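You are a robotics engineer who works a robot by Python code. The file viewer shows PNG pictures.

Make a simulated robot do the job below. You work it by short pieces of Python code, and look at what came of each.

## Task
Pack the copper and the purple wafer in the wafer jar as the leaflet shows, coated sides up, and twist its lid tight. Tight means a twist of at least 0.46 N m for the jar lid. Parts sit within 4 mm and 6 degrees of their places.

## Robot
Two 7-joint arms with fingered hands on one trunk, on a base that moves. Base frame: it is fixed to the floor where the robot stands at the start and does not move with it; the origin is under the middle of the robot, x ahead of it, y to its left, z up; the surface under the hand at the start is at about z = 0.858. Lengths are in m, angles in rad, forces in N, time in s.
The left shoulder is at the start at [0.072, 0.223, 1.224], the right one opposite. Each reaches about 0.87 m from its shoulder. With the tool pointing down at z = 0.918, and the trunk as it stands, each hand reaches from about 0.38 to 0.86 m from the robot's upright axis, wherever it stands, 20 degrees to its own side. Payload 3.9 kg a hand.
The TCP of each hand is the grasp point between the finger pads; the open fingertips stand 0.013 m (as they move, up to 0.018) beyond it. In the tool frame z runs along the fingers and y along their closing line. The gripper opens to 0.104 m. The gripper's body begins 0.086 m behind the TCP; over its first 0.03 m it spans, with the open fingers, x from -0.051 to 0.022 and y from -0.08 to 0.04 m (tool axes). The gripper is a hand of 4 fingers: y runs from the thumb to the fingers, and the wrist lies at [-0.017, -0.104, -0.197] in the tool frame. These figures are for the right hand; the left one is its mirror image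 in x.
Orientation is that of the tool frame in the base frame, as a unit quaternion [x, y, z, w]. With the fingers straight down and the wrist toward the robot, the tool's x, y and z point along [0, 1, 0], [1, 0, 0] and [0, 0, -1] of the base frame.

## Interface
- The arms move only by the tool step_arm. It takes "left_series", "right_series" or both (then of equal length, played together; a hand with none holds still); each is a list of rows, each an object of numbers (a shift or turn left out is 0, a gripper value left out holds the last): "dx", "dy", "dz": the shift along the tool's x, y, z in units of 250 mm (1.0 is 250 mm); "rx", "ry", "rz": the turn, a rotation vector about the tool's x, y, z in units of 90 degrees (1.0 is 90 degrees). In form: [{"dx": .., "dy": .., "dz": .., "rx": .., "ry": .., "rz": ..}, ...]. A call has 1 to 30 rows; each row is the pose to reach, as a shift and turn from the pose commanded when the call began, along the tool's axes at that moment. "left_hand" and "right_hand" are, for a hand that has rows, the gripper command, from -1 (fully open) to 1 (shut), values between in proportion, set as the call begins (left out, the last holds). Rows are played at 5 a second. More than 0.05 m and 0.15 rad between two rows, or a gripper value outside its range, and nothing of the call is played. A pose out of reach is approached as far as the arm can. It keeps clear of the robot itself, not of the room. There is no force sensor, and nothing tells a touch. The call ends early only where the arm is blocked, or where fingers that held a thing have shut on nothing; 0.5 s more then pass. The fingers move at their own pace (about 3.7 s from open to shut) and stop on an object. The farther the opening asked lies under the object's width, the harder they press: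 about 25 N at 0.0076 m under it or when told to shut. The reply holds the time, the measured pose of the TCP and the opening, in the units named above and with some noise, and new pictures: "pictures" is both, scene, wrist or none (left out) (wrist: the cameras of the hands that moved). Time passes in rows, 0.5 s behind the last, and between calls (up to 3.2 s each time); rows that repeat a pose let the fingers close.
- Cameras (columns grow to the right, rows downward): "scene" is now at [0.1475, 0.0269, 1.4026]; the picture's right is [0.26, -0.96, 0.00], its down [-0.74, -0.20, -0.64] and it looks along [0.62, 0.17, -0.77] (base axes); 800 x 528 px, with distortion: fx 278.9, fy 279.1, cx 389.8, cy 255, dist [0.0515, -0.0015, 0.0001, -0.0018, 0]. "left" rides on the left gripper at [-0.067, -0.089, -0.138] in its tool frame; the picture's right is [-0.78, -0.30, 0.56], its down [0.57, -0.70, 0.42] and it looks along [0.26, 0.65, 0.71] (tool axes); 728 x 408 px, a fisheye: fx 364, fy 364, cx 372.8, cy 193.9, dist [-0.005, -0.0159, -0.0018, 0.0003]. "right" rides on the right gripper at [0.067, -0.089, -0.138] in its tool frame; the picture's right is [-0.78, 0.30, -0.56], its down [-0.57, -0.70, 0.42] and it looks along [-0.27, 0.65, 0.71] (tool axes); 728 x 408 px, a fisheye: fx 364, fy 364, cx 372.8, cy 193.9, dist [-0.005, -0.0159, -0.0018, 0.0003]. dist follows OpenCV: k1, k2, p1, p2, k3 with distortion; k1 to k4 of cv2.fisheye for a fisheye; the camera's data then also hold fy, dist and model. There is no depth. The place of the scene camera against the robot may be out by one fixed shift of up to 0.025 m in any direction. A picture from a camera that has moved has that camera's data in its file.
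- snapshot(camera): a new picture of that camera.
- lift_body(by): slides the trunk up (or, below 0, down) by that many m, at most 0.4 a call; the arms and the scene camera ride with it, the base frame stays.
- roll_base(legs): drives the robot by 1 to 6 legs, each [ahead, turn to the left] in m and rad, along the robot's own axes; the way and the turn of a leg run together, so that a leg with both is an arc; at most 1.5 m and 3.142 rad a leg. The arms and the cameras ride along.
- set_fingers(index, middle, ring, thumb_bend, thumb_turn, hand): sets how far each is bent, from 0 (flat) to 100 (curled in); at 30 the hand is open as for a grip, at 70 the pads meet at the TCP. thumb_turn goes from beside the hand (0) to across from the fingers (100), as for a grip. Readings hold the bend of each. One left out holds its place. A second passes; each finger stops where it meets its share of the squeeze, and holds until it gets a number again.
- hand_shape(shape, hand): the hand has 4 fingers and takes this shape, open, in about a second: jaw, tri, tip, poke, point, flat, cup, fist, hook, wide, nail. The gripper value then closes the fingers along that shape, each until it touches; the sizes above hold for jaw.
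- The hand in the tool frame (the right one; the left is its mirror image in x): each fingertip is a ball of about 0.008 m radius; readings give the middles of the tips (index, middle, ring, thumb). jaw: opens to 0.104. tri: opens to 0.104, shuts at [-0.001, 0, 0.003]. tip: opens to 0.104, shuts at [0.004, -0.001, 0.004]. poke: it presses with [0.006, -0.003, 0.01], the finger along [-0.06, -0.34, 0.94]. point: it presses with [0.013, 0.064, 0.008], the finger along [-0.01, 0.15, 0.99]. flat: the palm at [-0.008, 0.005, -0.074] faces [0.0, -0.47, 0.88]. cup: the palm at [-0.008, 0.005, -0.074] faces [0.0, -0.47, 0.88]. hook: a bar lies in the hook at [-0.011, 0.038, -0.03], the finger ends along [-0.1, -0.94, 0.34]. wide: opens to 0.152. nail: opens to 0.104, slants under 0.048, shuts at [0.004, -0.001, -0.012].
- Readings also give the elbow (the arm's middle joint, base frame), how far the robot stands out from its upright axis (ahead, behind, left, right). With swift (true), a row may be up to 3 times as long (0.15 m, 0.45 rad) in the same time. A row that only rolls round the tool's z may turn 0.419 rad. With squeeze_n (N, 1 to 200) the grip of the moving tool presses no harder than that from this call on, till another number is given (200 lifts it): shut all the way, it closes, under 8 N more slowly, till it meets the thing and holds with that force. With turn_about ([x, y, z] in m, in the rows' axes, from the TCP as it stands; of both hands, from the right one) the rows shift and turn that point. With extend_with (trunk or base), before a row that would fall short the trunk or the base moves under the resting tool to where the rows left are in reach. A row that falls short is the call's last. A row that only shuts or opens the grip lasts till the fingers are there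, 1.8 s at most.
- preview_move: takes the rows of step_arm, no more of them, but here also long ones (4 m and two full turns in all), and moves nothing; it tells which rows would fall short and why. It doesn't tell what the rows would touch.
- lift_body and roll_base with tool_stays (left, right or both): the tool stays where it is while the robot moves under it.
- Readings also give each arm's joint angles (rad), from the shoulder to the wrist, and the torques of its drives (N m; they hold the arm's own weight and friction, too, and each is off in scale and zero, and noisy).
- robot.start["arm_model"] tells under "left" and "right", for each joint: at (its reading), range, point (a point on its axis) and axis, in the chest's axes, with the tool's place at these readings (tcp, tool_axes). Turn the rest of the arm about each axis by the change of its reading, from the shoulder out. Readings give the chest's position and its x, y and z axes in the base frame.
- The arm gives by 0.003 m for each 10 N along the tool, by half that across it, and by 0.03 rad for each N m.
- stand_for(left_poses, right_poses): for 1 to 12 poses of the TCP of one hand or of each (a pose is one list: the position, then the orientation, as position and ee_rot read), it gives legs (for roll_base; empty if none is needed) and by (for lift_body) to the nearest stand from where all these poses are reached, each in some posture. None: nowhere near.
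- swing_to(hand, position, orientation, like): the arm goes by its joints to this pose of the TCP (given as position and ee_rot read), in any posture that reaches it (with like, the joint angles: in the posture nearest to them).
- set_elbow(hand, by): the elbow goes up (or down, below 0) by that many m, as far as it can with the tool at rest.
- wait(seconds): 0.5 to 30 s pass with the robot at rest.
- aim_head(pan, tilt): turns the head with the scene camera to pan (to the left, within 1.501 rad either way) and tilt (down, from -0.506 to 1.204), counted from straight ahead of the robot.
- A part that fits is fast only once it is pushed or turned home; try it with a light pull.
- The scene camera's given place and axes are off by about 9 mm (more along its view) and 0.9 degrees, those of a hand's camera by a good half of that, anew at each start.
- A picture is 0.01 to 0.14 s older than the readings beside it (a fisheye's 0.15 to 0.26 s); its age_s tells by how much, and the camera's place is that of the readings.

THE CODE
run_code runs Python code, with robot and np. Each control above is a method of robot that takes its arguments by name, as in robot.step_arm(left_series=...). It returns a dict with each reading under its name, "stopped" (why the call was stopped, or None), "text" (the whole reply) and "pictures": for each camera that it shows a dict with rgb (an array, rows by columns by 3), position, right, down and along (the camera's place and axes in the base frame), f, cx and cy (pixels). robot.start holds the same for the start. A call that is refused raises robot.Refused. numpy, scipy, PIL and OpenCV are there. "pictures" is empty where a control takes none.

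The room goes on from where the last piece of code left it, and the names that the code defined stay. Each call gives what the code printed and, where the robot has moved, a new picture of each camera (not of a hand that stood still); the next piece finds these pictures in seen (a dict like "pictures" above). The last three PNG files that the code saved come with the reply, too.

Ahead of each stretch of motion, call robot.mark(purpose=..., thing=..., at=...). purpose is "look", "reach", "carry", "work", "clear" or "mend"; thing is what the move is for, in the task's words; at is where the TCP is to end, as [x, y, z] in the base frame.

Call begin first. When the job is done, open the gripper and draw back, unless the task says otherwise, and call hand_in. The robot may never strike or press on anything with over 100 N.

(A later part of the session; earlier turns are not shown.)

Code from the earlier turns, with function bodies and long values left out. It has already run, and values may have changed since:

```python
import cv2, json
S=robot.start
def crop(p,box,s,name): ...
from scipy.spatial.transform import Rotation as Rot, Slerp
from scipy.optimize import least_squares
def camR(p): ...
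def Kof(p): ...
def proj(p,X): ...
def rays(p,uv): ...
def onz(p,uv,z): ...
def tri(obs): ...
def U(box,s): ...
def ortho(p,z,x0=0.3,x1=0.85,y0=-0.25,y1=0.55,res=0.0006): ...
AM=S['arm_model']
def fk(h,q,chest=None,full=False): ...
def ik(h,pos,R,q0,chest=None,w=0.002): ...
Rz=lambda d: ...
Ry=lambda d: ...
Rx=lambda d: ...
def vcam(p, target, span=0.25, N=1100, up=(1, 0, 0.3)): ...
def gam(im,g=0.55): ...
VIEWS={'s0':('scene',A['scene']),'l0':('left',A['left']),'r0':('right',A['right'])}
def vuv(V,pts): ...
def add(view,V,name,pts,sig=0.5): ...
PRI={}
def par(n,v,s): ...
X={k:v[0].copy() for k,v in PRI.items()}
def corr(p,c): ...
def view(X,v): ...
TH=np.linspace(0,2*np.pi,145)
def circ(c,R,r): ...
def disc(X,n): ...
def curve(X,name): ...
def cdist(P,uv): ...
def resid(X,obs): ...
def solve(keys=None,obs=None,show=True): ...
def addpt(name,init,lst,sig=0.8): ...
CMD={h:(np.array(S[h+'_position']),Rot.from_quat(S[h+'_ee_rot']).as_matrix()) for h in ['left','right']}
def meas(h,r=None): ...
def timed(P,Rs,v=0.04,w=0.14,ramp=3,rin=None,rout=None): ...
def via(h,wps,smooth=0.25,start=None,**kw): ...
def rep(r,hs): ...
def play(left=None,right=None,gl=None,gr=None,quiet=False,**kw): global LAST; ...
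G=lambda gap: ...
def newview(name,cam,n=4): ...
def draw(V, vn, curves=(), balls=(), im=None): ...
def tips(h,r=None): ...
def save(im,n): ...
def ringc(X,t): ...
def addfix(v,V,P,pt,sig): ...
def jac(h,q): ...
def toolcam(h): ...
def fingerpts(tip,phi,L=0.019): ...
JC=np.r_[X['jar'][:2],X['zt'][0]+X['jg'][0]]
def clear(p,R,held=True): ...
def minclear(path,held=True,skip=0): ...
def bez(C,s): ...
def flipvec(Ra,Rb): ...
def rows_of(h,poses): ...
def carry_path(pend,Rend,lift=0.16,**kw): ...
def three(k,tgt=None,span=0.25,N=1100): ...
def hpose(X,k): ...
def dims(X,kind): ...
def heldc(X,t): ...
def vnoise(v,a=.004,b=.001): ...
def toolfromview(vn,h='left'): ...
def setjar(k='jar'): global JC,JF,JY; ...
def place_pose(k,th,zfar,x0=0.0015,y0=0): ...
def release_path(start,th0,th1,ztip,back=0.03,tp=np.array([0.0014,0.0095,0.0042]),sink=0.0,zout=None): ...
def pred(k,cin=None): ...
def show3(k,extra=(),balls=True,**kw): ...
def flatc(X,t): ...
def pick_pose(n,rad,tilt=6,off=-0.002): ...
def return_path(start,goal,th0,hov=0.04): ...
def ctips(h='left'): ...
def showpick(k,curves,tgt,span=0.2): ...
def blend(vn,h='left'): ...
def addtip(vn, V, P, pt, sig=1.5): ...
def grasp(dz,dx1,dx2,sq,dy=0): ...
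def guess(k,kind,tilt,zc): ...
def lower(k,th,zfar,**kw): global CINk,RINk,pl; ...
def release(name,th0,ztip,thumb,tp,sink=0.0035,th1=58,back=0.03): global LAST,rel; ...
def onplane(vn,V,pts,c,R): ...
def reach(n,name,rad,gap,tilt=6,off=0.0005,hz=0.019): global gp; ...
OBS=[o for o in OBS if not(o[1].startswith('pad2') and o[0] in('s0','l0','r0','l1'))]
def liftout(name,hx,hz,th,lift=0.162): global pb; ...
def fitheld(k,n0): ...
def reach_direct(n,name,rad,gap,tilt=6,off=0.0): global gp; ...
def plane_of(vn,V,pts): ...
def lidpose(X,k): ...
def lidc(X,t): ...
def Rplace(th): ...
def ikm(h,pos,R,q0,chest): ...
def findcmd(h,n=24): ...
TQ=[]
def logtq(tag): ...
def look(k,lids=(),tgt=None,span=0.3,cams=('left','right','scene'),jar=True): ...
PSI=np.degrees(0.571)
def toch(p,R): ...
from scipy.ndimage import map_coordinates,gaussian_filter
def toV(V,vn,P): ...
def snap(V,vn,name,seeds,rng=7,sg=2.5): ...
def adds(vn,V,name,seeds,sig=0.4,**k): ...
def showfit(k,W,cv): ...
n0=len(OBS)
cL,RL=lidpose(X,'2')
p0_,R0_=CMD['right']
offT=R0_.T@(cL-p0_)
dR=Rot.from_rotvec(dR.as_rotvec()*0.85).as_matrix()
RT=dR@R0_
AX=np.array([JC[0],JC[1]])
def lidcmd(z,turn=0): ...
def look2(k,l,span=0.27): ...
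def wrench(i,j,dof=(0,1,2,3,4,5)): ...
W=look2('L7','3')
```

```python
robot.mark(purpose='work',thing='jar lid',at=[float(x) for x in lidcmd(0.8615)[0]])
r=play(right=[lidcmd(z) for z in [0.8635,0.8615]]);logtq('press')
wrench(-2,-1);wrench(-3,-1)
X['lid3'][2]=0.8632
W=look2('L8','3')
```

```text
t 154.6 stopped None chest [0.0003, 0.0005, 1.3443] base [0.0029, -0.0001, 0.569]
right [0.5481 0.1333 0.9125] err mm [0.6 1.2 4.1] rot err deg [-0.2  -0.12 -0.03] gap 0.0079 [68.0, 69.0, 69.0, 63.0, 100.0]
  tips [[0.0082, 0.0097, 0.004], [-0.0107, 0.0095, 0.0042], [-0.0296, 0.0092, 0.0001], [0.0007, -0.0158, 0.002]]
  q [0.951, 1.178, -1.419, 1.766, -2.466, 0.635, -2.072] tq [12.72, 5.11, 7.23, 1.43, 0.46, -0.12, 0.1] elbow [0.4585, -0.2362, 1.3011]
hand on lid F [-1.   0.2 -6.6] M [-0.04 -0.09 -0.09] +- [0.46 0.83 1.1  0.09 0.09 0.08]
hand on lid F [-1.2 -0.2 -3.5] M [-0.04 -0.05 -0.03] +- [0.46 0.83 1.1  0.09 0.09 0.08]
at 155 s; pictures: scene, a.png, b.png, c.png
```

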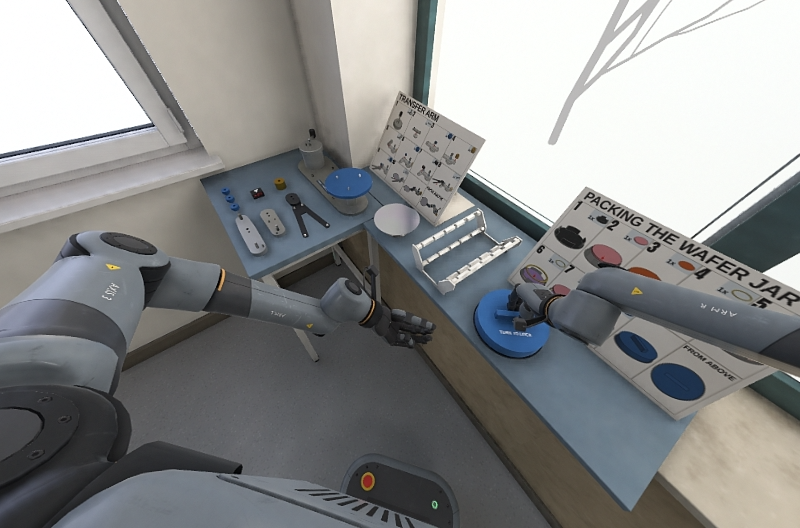

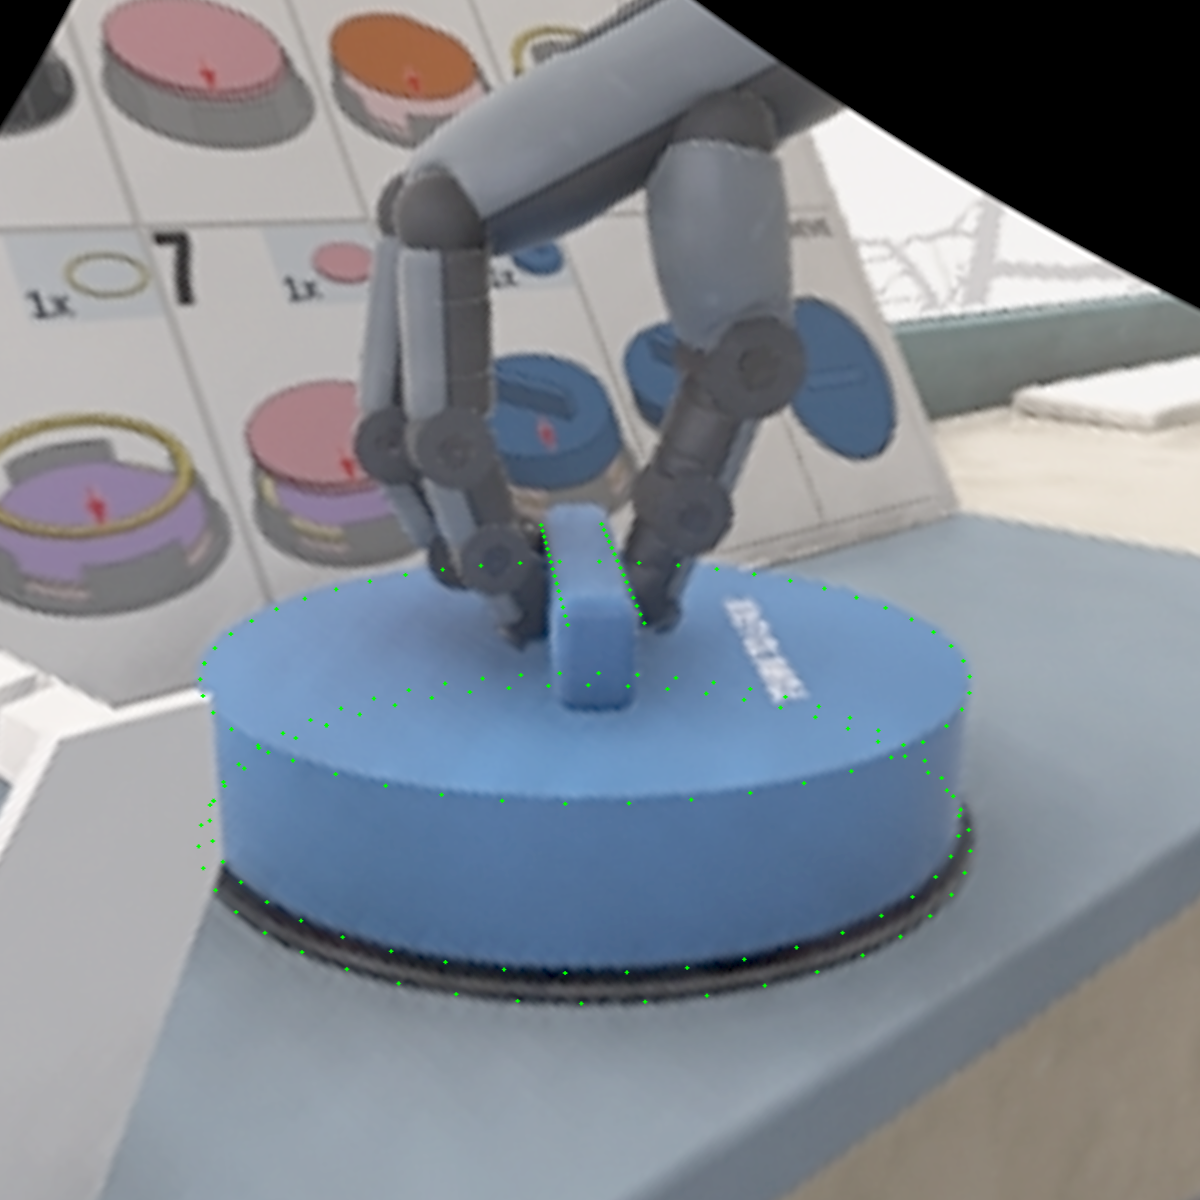

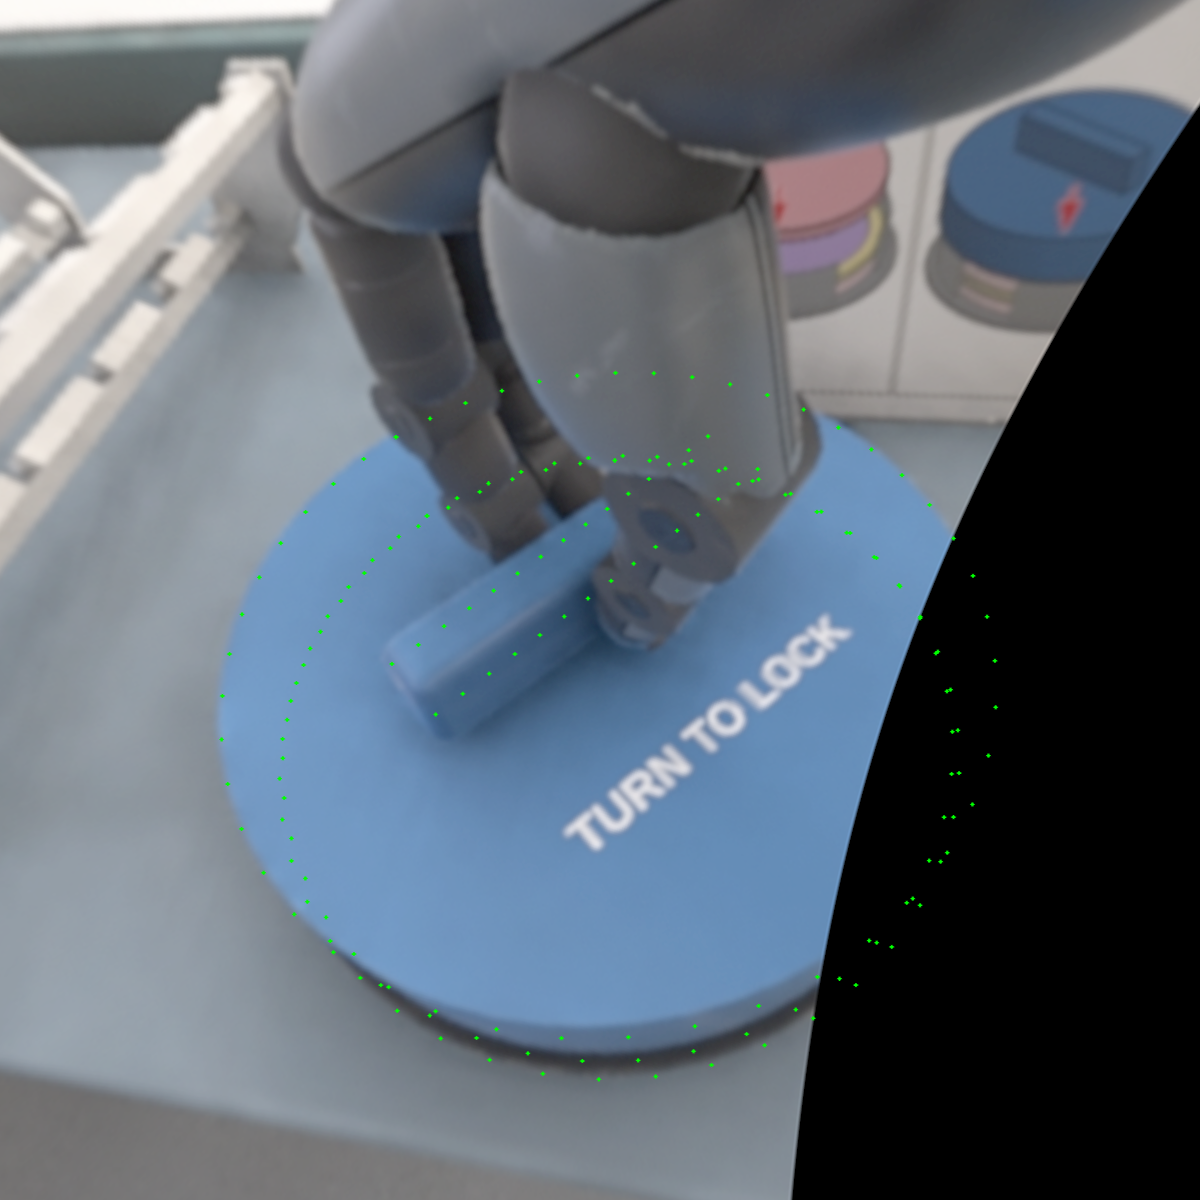

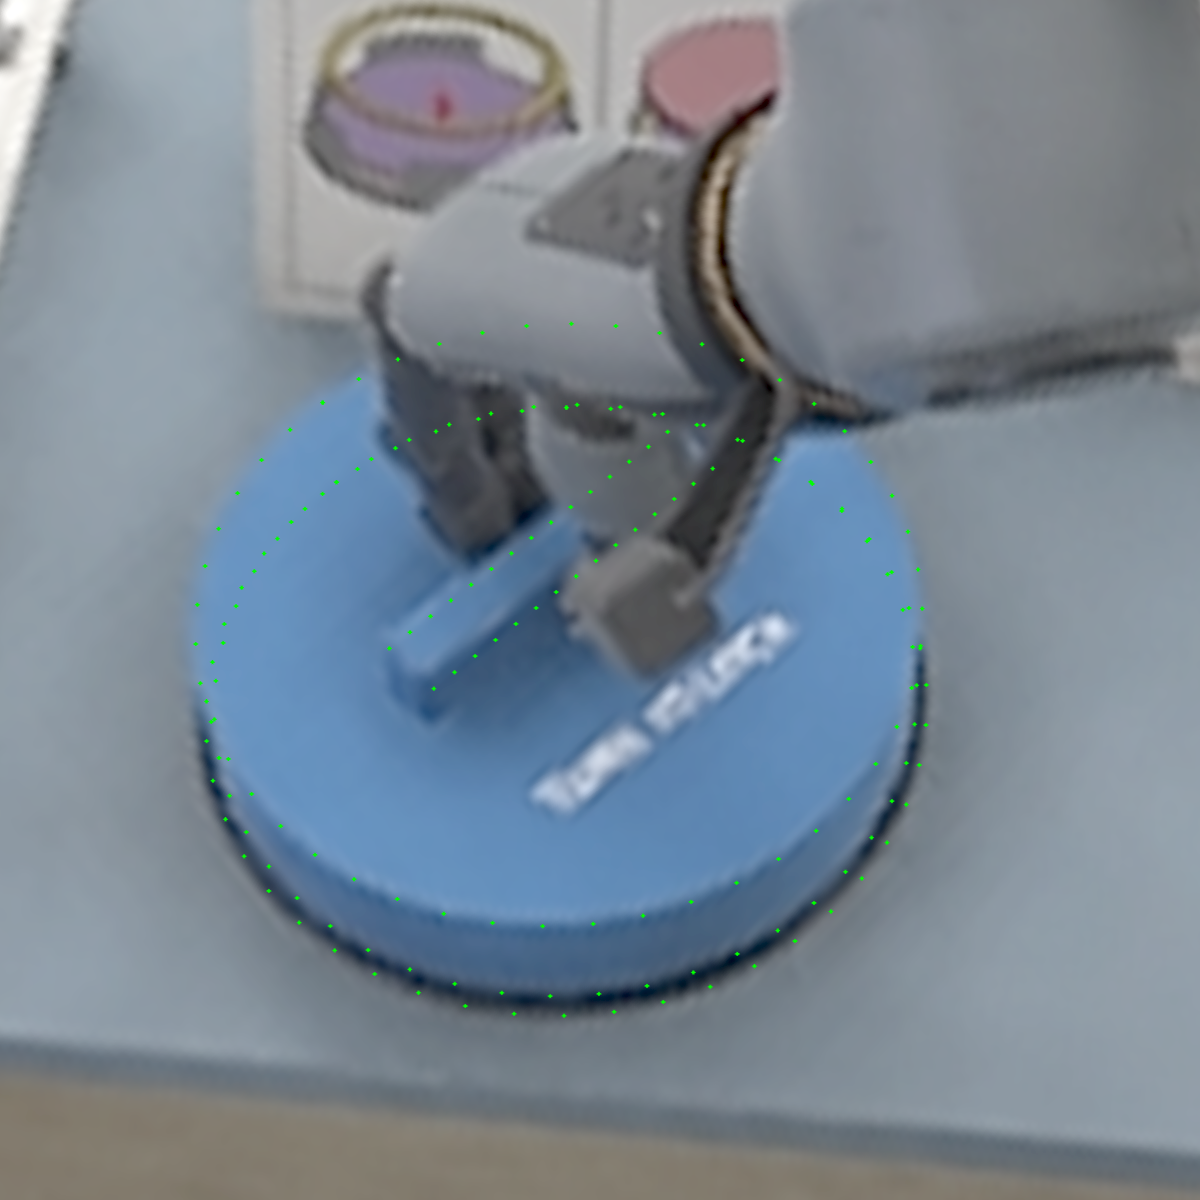

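```python
# gravity model of the right arm from readings in free air
FREE=[([1.042,0.946,-1.339,1.894,-2.548,1.213,-1.641],[15.23,4.36,8.41,1.86,0,-0.15,0.15],0),([0.754,1.728,-1.36,2.299,-2.609,1.098,-1.192],[7.93,7.36,6.7,0.57,0.08,0.31,0.13],0),(S['right_joint angles'],S['right_joint torques'],0)]
FREE+=[(t[1],t[2],int(t[0] in('hover','in'))) for t in TQ if t[0] in('free_atlid','shut','hover','in')]
def greg(q,lid=0,h='right'):
    m=AM[h];R=np.eye(3);ax=[];Rs=[]
    for i in range(7):
        a=np.array(m['axis'][i]);a=a/np.linalg.norm(a);ax.append(R@a);R=R@Rot.from_rotvec(a*(q[i]-m['at'][i])).as_matrix();Rs.append(R)
    Y=np.zeros((7,21+3+7+1))
    for i in range(7):
        g=np.cross([0,0,1.],ax[i])
        for k in range(i,7): Y[i,3*k:3*k+3]=g@Rs[k]
        for n,k in enumerate([2,4,6]):
            if k>=i: Y[i,21+n]=g@ax[k]
        Y[i,24+i]=1
    Y[:,-1]=jac(h,q)[2]*lid
    return Y
SG=np.array([.5,.4,.3,.2,.06,.06,.035])
pri=np.r_[np.repeat([.5,.5,.7,.7,.15,.15,.15],3),20,20,5,[.6,.6,.3,.3,.06,.06,.06],2]
def gfit():
    global TH
    M=np.vstack([greg(q,l)/SG[:,None] for q,t,l in FREE]+[np.diag(1/pri)]);b=np.concatenate([np.array(t)/SG for q,t,l in FREE]+[pri*0])
    TH=np.linalg.lstsq(M,b,rcond=None)[0]
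gfit();print(TH[21:].round(2))
for q_,t_,l_ in FREE: print((np.array(t_)-greg(q_,l_)@TH).round(2))
def wr(j=-1):
    tag,q,t,cm,ms=TQ[j];J=jac('right',q);J=np.r_[Rz(PSI)@J[:3],Rz(PSI)@J[3:]];d=t-greg(q)@TH;pr=np.array([6,6,40,.25,.25,2.]);sg=SG*1.3
    M=np.r_[J.T/sg[:,None],np.diag(1/pr)];w=np.linalg.lstsq(M,np.r_[d/sg,np.zeros(6)],rcond=None)[0]
    print(tag,'F',w[:3].round(1),'M',w[3:].round(2),'+-',np.sqrt(np.diag(np.linalg.inv(M.T@M)))[[2,5]].round(2),'dtau',d.round(2),'yaw lag deg',np.degrees(Rot.from_matrix(ms[1]@cm[1].T).as_rotvec()).round(2));return w
for j in range(len(TQ)): wr(j)
TURN=0;ZC=0.8615
def twist(to,z,step=7.5,tag=None):
    global TURN,ZC
    n=int(np.ceil(abs(to-TURN)/step));rows=[lidcmd(ZC+(z-ZC)*min(1,(i+1)/min(n,2)),TURN+(to-TURN)*(i+1)/n) for i in range(n)]
    r=play(right=rows,quiet=True);TURN=to;ZC=z;logtq('turn%d'%to)
    print('  tips',r['right_fingertips'],'q',r['right_joint angles'],'perr',((meas('right')[0]-CMD['right'][0])*1e3).round(1));return wr()
robot.mark(purpose='work',thing='jar lid',at=[float(x) for x in lidcmd(0.8645)[0]])
w=twist(30,0.8595)
X['lid3'][2]=0.8645;X['lid3'][3]=np.radians(43-TURN);X['lg'][3:]=[0.007,0.0225]
W=look2('L9','3')
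```

```text
[13.98  8.28  1.23  0.8  -0.9   0.12 -0.32  0.09  0.06  0.02  0.86]
[ 0.1   0.47 -0.22 -0.03 -0.07 -0.04  0.03]
[-0.31 -0.27  0.31 -0.24  0.08  0.08  0.01]
[ 0.53  0.08  0.05 -0.05 -0.01 -0.   -0.02]
[-0.28  0.12 -0.04 -0.12 -0.02 -0.06  0.03]
[ 0.15 -0.39  0.04 -0.08  0.02  0.07 -0.01]
[ 0.22 -0.48  0.1   0.26  0.13 -0.02 -0.03]
[ 0.14  0.07 -0.1   0.12 -0.04  0.05 -0.  ]
free_atlid F [ 0.3 -0.  -0.7] M [0.06 0.01 0.01] +- [1.25 0.12] dtau [-0.28  0.12 -0.04 -0.12 -0.02 -0.06  0.03] yaw lag deg [-0.09 -0.08  0.3 ]
shut F [ 0.   0.4 -0.2] M [-0.12 -0.01 -0.07] +- [1.25 0.12] dtau [ 0.15 -0.39  0.04 -0.08  0.02  0.07 -0.01] yaw lag deg [ 0.08 -0.09  0.3 ]
hover F [-0.5  0.2  1.4] M [-0.11  0.04  0.02] +- [1.17 0.12] dtau [ 0.6  -0.4   0.44  0.32  0.13 -0.08 -0.02] yaw lag deg [-0.09 -0.21 -0.03]
in F [-0.3 -0.3  1.1] M [ 0.   -0.09 -0.04] +- [1.21 0.12] dtau [ 0.52  0.15  0.24  0.18 -0.04 -0.01  0.01] yaw lag deg [-0.26  0.03 -0.03]
seat F [ 0.1 -0.6  4. ] M [-0.02  0.12  0.09] +- [1.24 0.12] dtau [ 2.41  0.52  0.97  0.19  0.06 -0.2  -0.01] yaw lag deg [-0.26  0.03 -0.03]
press F [-1.2  0.4 -3. ] M [-0.15 -0.19 -0.15] +- [1.24 0.12] dtau [-1.67 -0.99 -1.17  0.28  0.06  0.29 -0.02] yaw lag deg [-0.2  -0.12 -0.03]
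  tips [[0.0082, 0.0097, 0.004], [-0.0107, 0.0095, 0.0042], [-0.0296, 0.0092, 0.0001], [0.0007, -0.0158, 0.002]] q [0.862, 1.058, -1.279, 1.813, -2.653, 1.115, -1.573] perr [1.  0.8 4.4]
turn30 F [ 0.4 -0.7 -6. ] M [-0.04 -0.02 -0.1 ] +- [1.1  0.12] dtau [-2.99 -0.02 -2.25 -1.01  0.24  0.36 -0.03] yaw lag deg [ 0.23 -0.21  0.11]
at 156 s; pictures: scene, right, a.png, b.png, c.png
```

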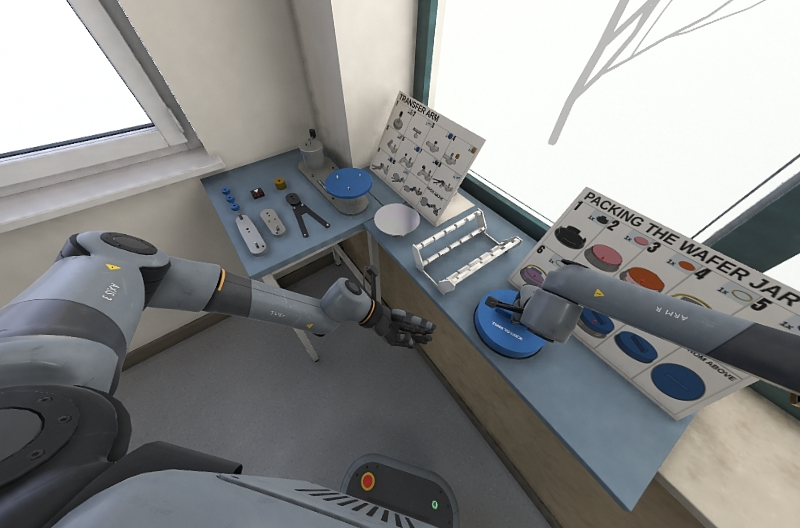

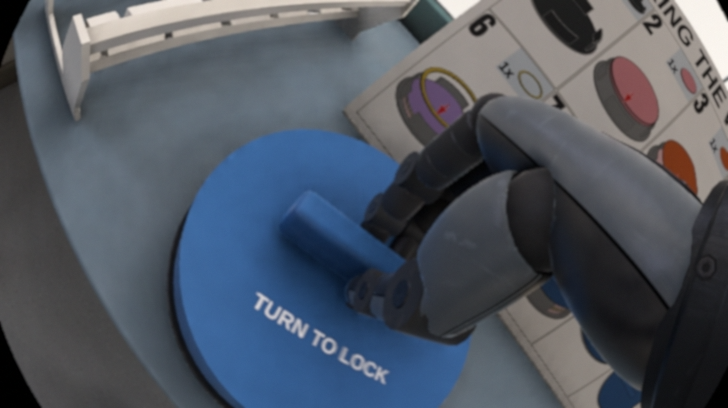

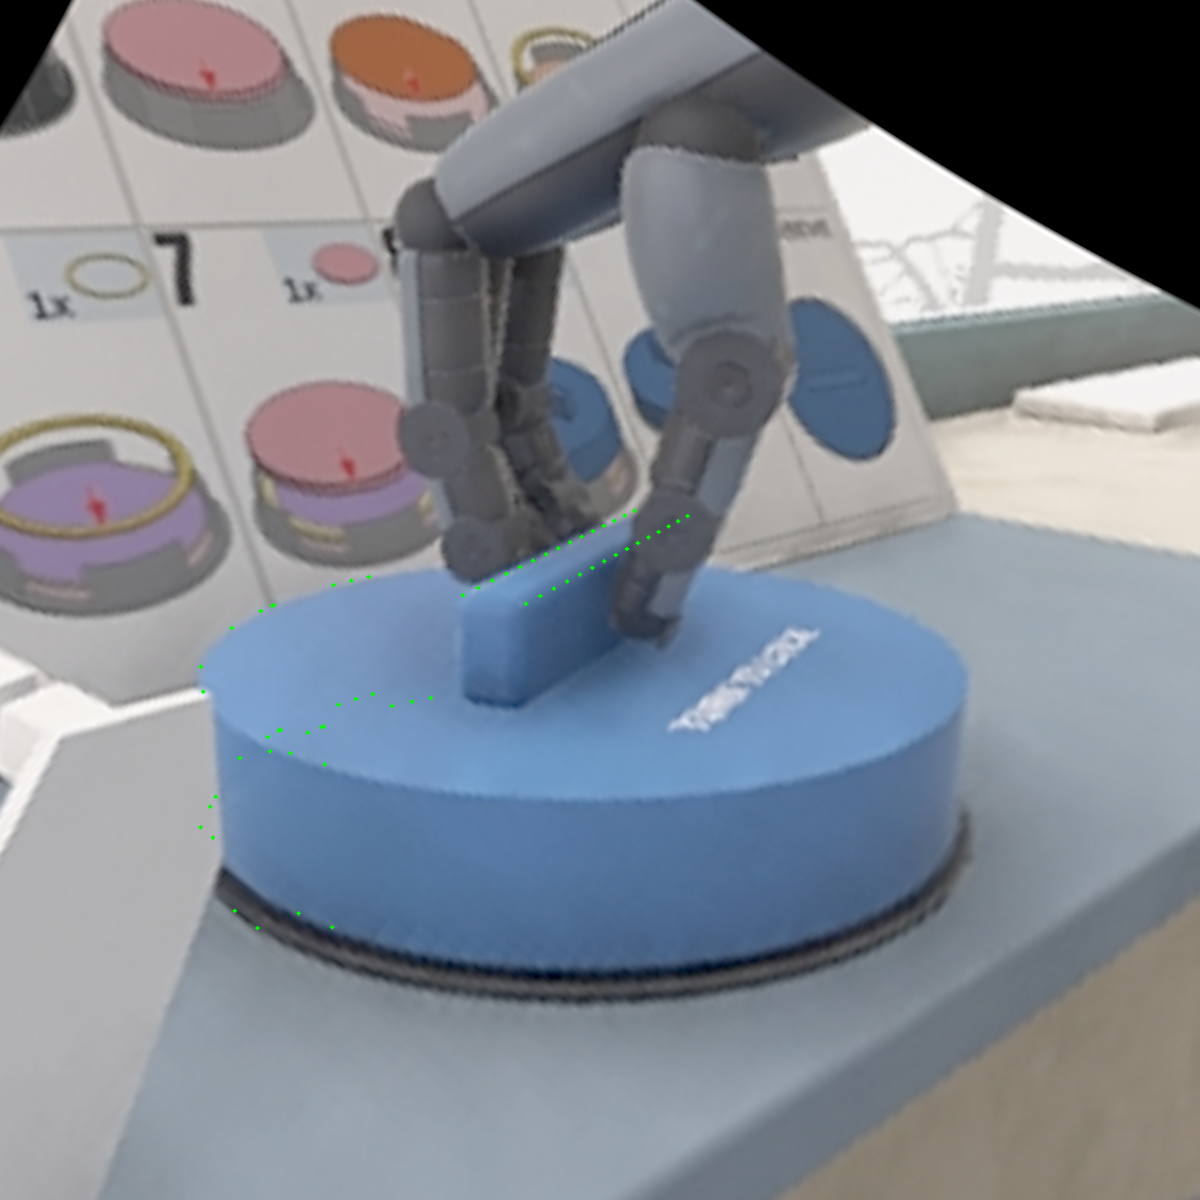

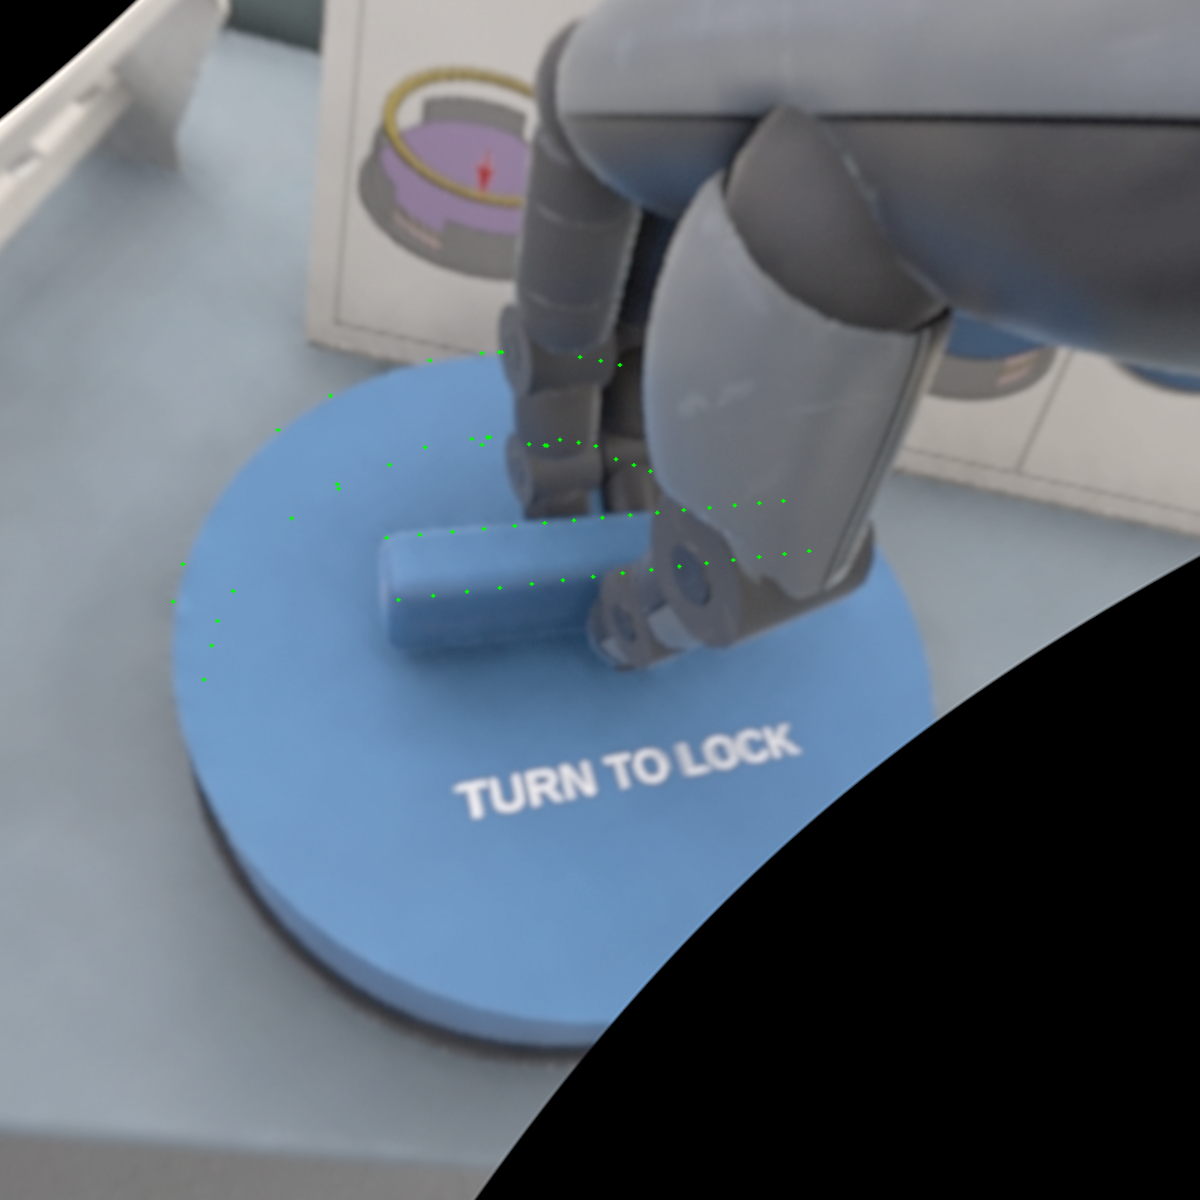

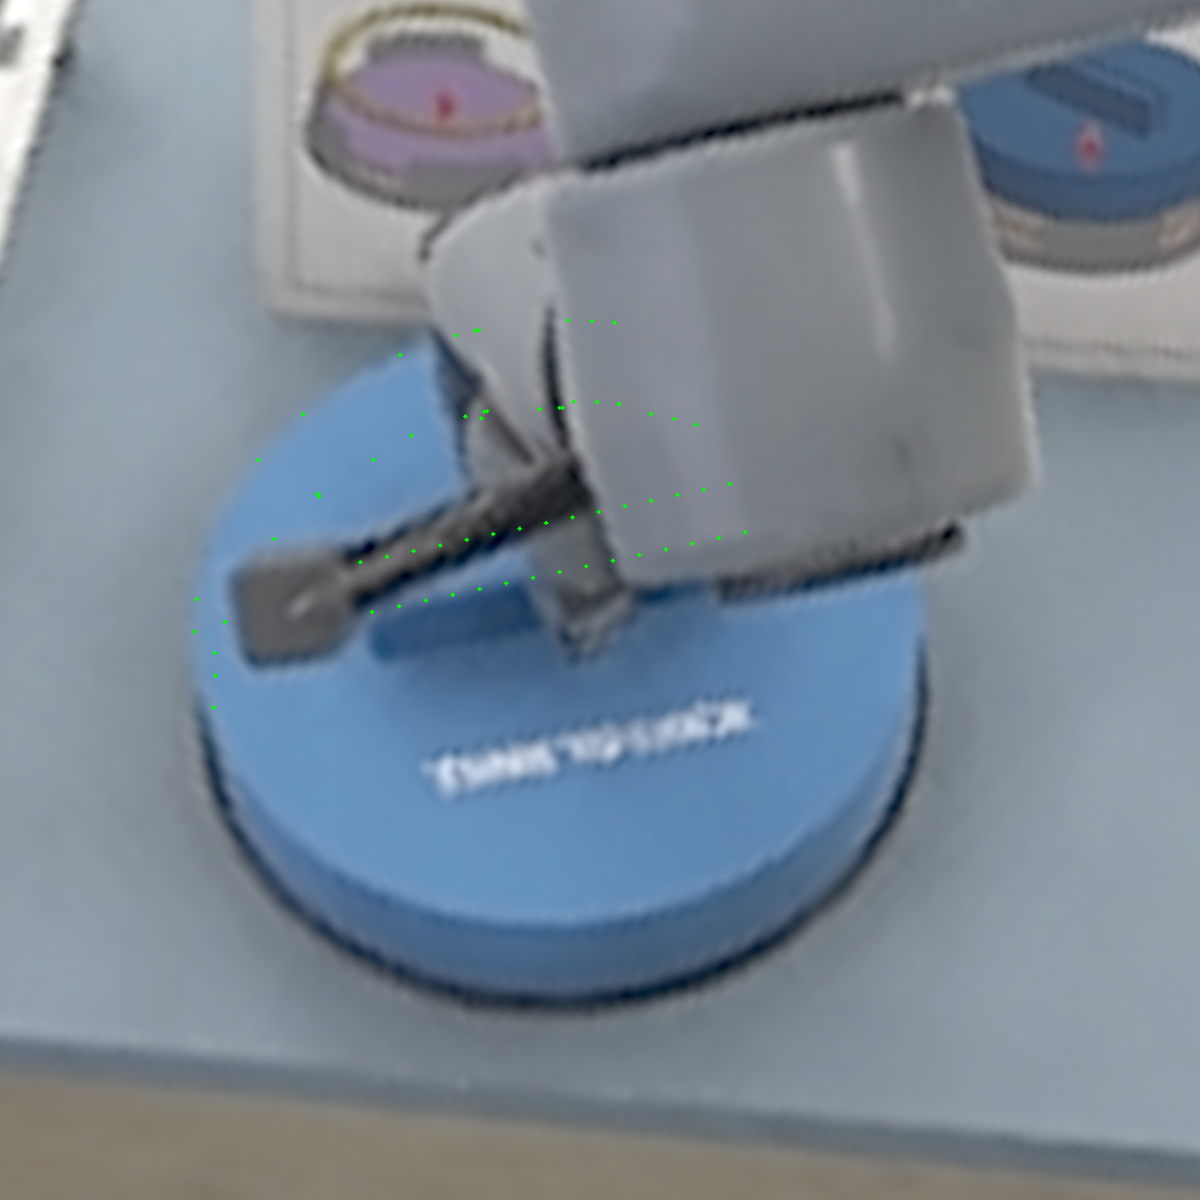

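```python
GTH=TH.copy();TH=np.linspace(0,2*np.pi,181)
def wr(j=-1):
    tag,q,t,cm,ms=TQ[j];J=jac('right',q);J=np.r_[Rz(PSI)@J[:3],Rz(PSI)@J[3:]];d=t-greg(q)@GTH;pr=np.array([6,6,40,.25,.25,2.]);sg=SG*1.3
    M=np.r_[J.T/sg[:,None],np.diag(1/pr)];w=np.linalg.lstsq(M,np.r_[d/sg,np.zeros(6)],rcond=None)[0]
    print(tag,'F',w[:3].round(1),'M',w[3:].round(2),'+-',np.sqrt(np.diag(np.linalg.inv(M.T@M)))[[2,5]].round(2),'dtau',d.round(2),'lag deg',np.degrees(Rot.from_matrix(ms[1]@cm[1].T).as_rotvec()).round(2));return w
X['lidr']=np.array([*AX,0.8642,0,0,0])
P_l=VIEWS['lL5'][1];Vl0=vcam(P_l,JC+[0,0,.04],0.27,1200,up=(0,0,1))
def seeds_(name,a0,a1,n):
    C=curve(X,name);c=C[:-1].mean(0);r=np.linalg.norm(C[0]-c);d=P_l['position']-c;a=np.arctan2(d[1],d[0])+np.radians(np.linspace(a0,a1,n))
    return toV(Vl0,'lL5',c+r*np.c_[np.cos(a),np.sin(a),a*0])
SE={'tf':('lid:r:t',seeds_('lid:r:t',-45,60,30)),'tk':('lid:r:t',np.r_[seeds_('lid:r:t',85,135,12),seeds_('lid:r:t',-125,-90,10)]),'b':('lid:r:b',seeds_('lid:r:b',-45,55,30)),'j':('jar:b0',seeds_('jar:b0',-45,60,30))}
def lidz(rgb):
    V=dict(Vl0);V['rgb']=cv2.remap(rgb,Vl0['map'][...,0],Vl0['map'][...,1],cv2.INTER_CUBIC);ob=[];oj=[]
    for k,(nm,s) in SE.items(): (oj if k=='j' else ob).append(('lL5',nm,vuv(V,snap(V,'lL5',nm,s,rng=7)),.4))
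    def f(x):
        Y=dict(X);Y['lidr']=X['lidr']+np.r_[x*1e-3,0,0,0];return np.concatenate(resid(Y,ob))
    def g(x):
        Y=dict(X);Y['jar']=X['jar']+np.r_[x*1e-3,0];return np.concatenate(resid(Y,oj))
    return least_squares(f,np.ones(3)*.1,loss='soft_l1',diff_step=1e-3).x.round(2),least_squares(g,np.ones(2)*.1,loss='soft_l1',diff_step=1e-3).x.round(2)
tc_=toolcam('right');gx,gy=np.meshgrid(np.arange(-.06,.06,.00025),np.arange(-.07,-.035,.00025))
UVt=proj(tc_,np.c_[gx.ravel(),gy.ravel(),gx.ravel()*0+0.0144]).astype(np.float32).reshape(*gx.shape,2)
def txt(rgb):
    im=cv2.remap(rgb[...,0].astype(np.float32),UVt[...,0],UVt[...,1],cv2.INTER_CUBIC);m=np.clip(im-(np.median(im)+im.max())/2*.85,0,None)
    m[(np.abs(gx)>.05)|(np.hypot(gx-offT[0],gy-offT[1])>.076)]=0
    c=np.array([(m*gx).sum(),(m*gy).sum()])/m.sum();s=(m*(gx-c[0])*(gy-c[1])).sum()/(m*(gx-c[0])**2).sum()
    return (c*1e3).round(2),round(np.degrees(s),2)
for k in ['L4','L5','L7','L8','L9']:
    print(k,lidz(VIEWS['l'+k][1]['rgb']) if k>'L6' else '',txt(VIEWS['r'+k][1]['rgb']))
```

```text
L4  (array([  6.12, -41.32]), np.float64(3.79))
L5  (array([  3.41, -41.51]), np.float64(3.98))
L7 (array([ 0.06, -0.37,  0.54]), array([-0.45, -0.29])) (array([  4.16, -41.5 ]), np.float64(3.96))
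L8 (array([-0.03,  0.67,  0.6 ]), array([-0.34,  0.62])) (array([  4.06, -41.52]), np.float64(3.94))
L9 (array([ 0.89, -0.24, -0.47]), array([0.23, 0.38])) (array([  7.13, -41.26]), np.float64(3.06))
at 156 s; pictures: none, as the robot has not moved
```

```python
def rect(rgb):
    im=cv2.remap(rgb[...,0].astype(np.float32),UVt[...,0],UVt[...,1],cv2.INTER_CUBIC);return im-gaussian_filter(im,25)
T0=rect(VIEWS['rL5'][1]['rgb']);Mk=(np.abs(gx-offT[0])<.036)&(np.abs(gy+0.0445-0.04*gx)<0.007)
def inhand(rgb):
    im=gaussian_filter(rgb[...,0].astype(float),.7);t=gaussian_filter(T0,1.5)[Mk][::5];t=(t-t.mean())/t.std();P=np.c_[gx[Mk],gy[Mk]][::5]-offT[:2]
    def f(x):
        Q=P@Rz(x[2])[:2,:2].T+offT[:2]+x[:2]*1e-3;uv=proj(tc_,np.c_[Q,Q[:,0]*0+.0144]);v=map_coordinates(im,[uv[:,1],uv[:,0]],order=1,mode='nearest');return (v-v.mean())/v.std()-t
    x0=min([np.array([0,b,a]) for a in np.arange(-24,4,1.) for b in (-2,0,2)],key=lambda x:(f(x)**2).sum())
    s=least_squares(f,x0+.01,diff_step=None,jac=lambda x:np.array([(f(x+d)-f(x-d))/.1 for d in np.eye(3)*.05]).T);return s.x.round(2),round(float(np.mean(s.fun**2)),2)
for k in ['L4','L5','L8','L9']: print(k,inhand(VIEWS['r'+k][1]['rgb']))
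def state(k):
    l=newview('l'+k,'left',3)['rgb'];r_=newview('r'+k,'right',2)['rgb'];a=lidz(l);b=inhand(r_);print('   lid,jar mm',a,'in hand',b);return a,b
for to,z in [(45,0.857),(60,0.855),(80,0.854),(100,0.854)]:
    w=twist(to,z);a,b=state('T%d'%to)
    if w[5]<-0.32 or b[0][2]<-4: break
X['lid3'][2]=0.8637;X['lid3'][3]=np.radians(43-TURN)
W=look2('L10','3')
```

```text
L4 (array([ 0.09,  0.05, -0.23]), 0.06)
L5 (array([-0.02,  0.04,  0.03]), 0.04)
L8 (array([ 0.02, -0.03,  0.02]), 0.05)
L9 (array([-0.26,  0.03, -0.88]), 0.07)
  tips [[0.0082, 0.0097, 0.004], [-0.0107, 0.0095, 0.0042], [-0.0297, 0.0078, -0.0002], [0.0004, -0.0161, 0.0024]] q [0.85, 0.97, -1.241, 1.775, -2.667, 1.326, -1.384] perr [ 0.1 -0.   6.4]
turn45 F [ 0.7  1.5 -9.6] M [-0.2   0.07 -0.18] +- [1.03 0.13] dtau [-3.24 -1.37 -2.95 -1.34  0.52 -0.07 -0.03] lag deg [ 0.32 -0.48  0.16]
   lid,jar mm (array([ 1.1 ,  0.12, -0.94]), array([0.36, 0.95])) in hand (array([-0.06,  0.1 , -0.17]), 0.09)
  tips [[0.0082, 0.0097, 0.004], [-0.0107, 0.0095, 0.0042], [-0.0299, 0.0093, -0.0001], [0.0004, -0.0161, 0.0024]] q [0.846, 0.878, -1.203, 1.698, -2.648, 1.51, -1.218] perr [-0.7  0.5  8.9]
turn60 F [  0.4   1.2 -10.5] M [-0.18  0.22 -0.15] +- [0.97 0.13] dtau [-4.19 -1.48 -2.97 -1.39  0.79 -0.29 -0.1 ] lag deg [ 0.22 -0.44  0.21]
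   lid,jar mm (array([ 1.1 , -0.07, -1.48]), array([0.19, 1.61])) in hand (array([-0.44,  0.26, -1.1 ]), 0.1)
  tips [[0.0086, 0.0095, 0.0049], [-0.0109, 0.0108, 0.0043], [-0.03, 0.0116, 0.0011], [-0.0012, -0.0159, 0.0026]] q [0.934, 0.777, -1.262, 1.55, -2.517, 1.665, -0.946] perr [0.3 1.1 9.5]
turn80 F [ -0.1   0.6 -14.5] M [-0.19  0.14 -0.53] +- [0.94 0.12] dtau [-6.3  -1.62 -3.97 -1.79  1.01 -0.42  0.11] lag deg [ 0.17 -0.42  0.44]
   lid,jar mm (array([ 1.17, -0.23, -1.58]), array([0.46, 1.48])) in hand (array([-1.28, -0.11, -5.69]), 0.11)
at 159 s; pictures: scene, right, a.png, b.png, c.png
```

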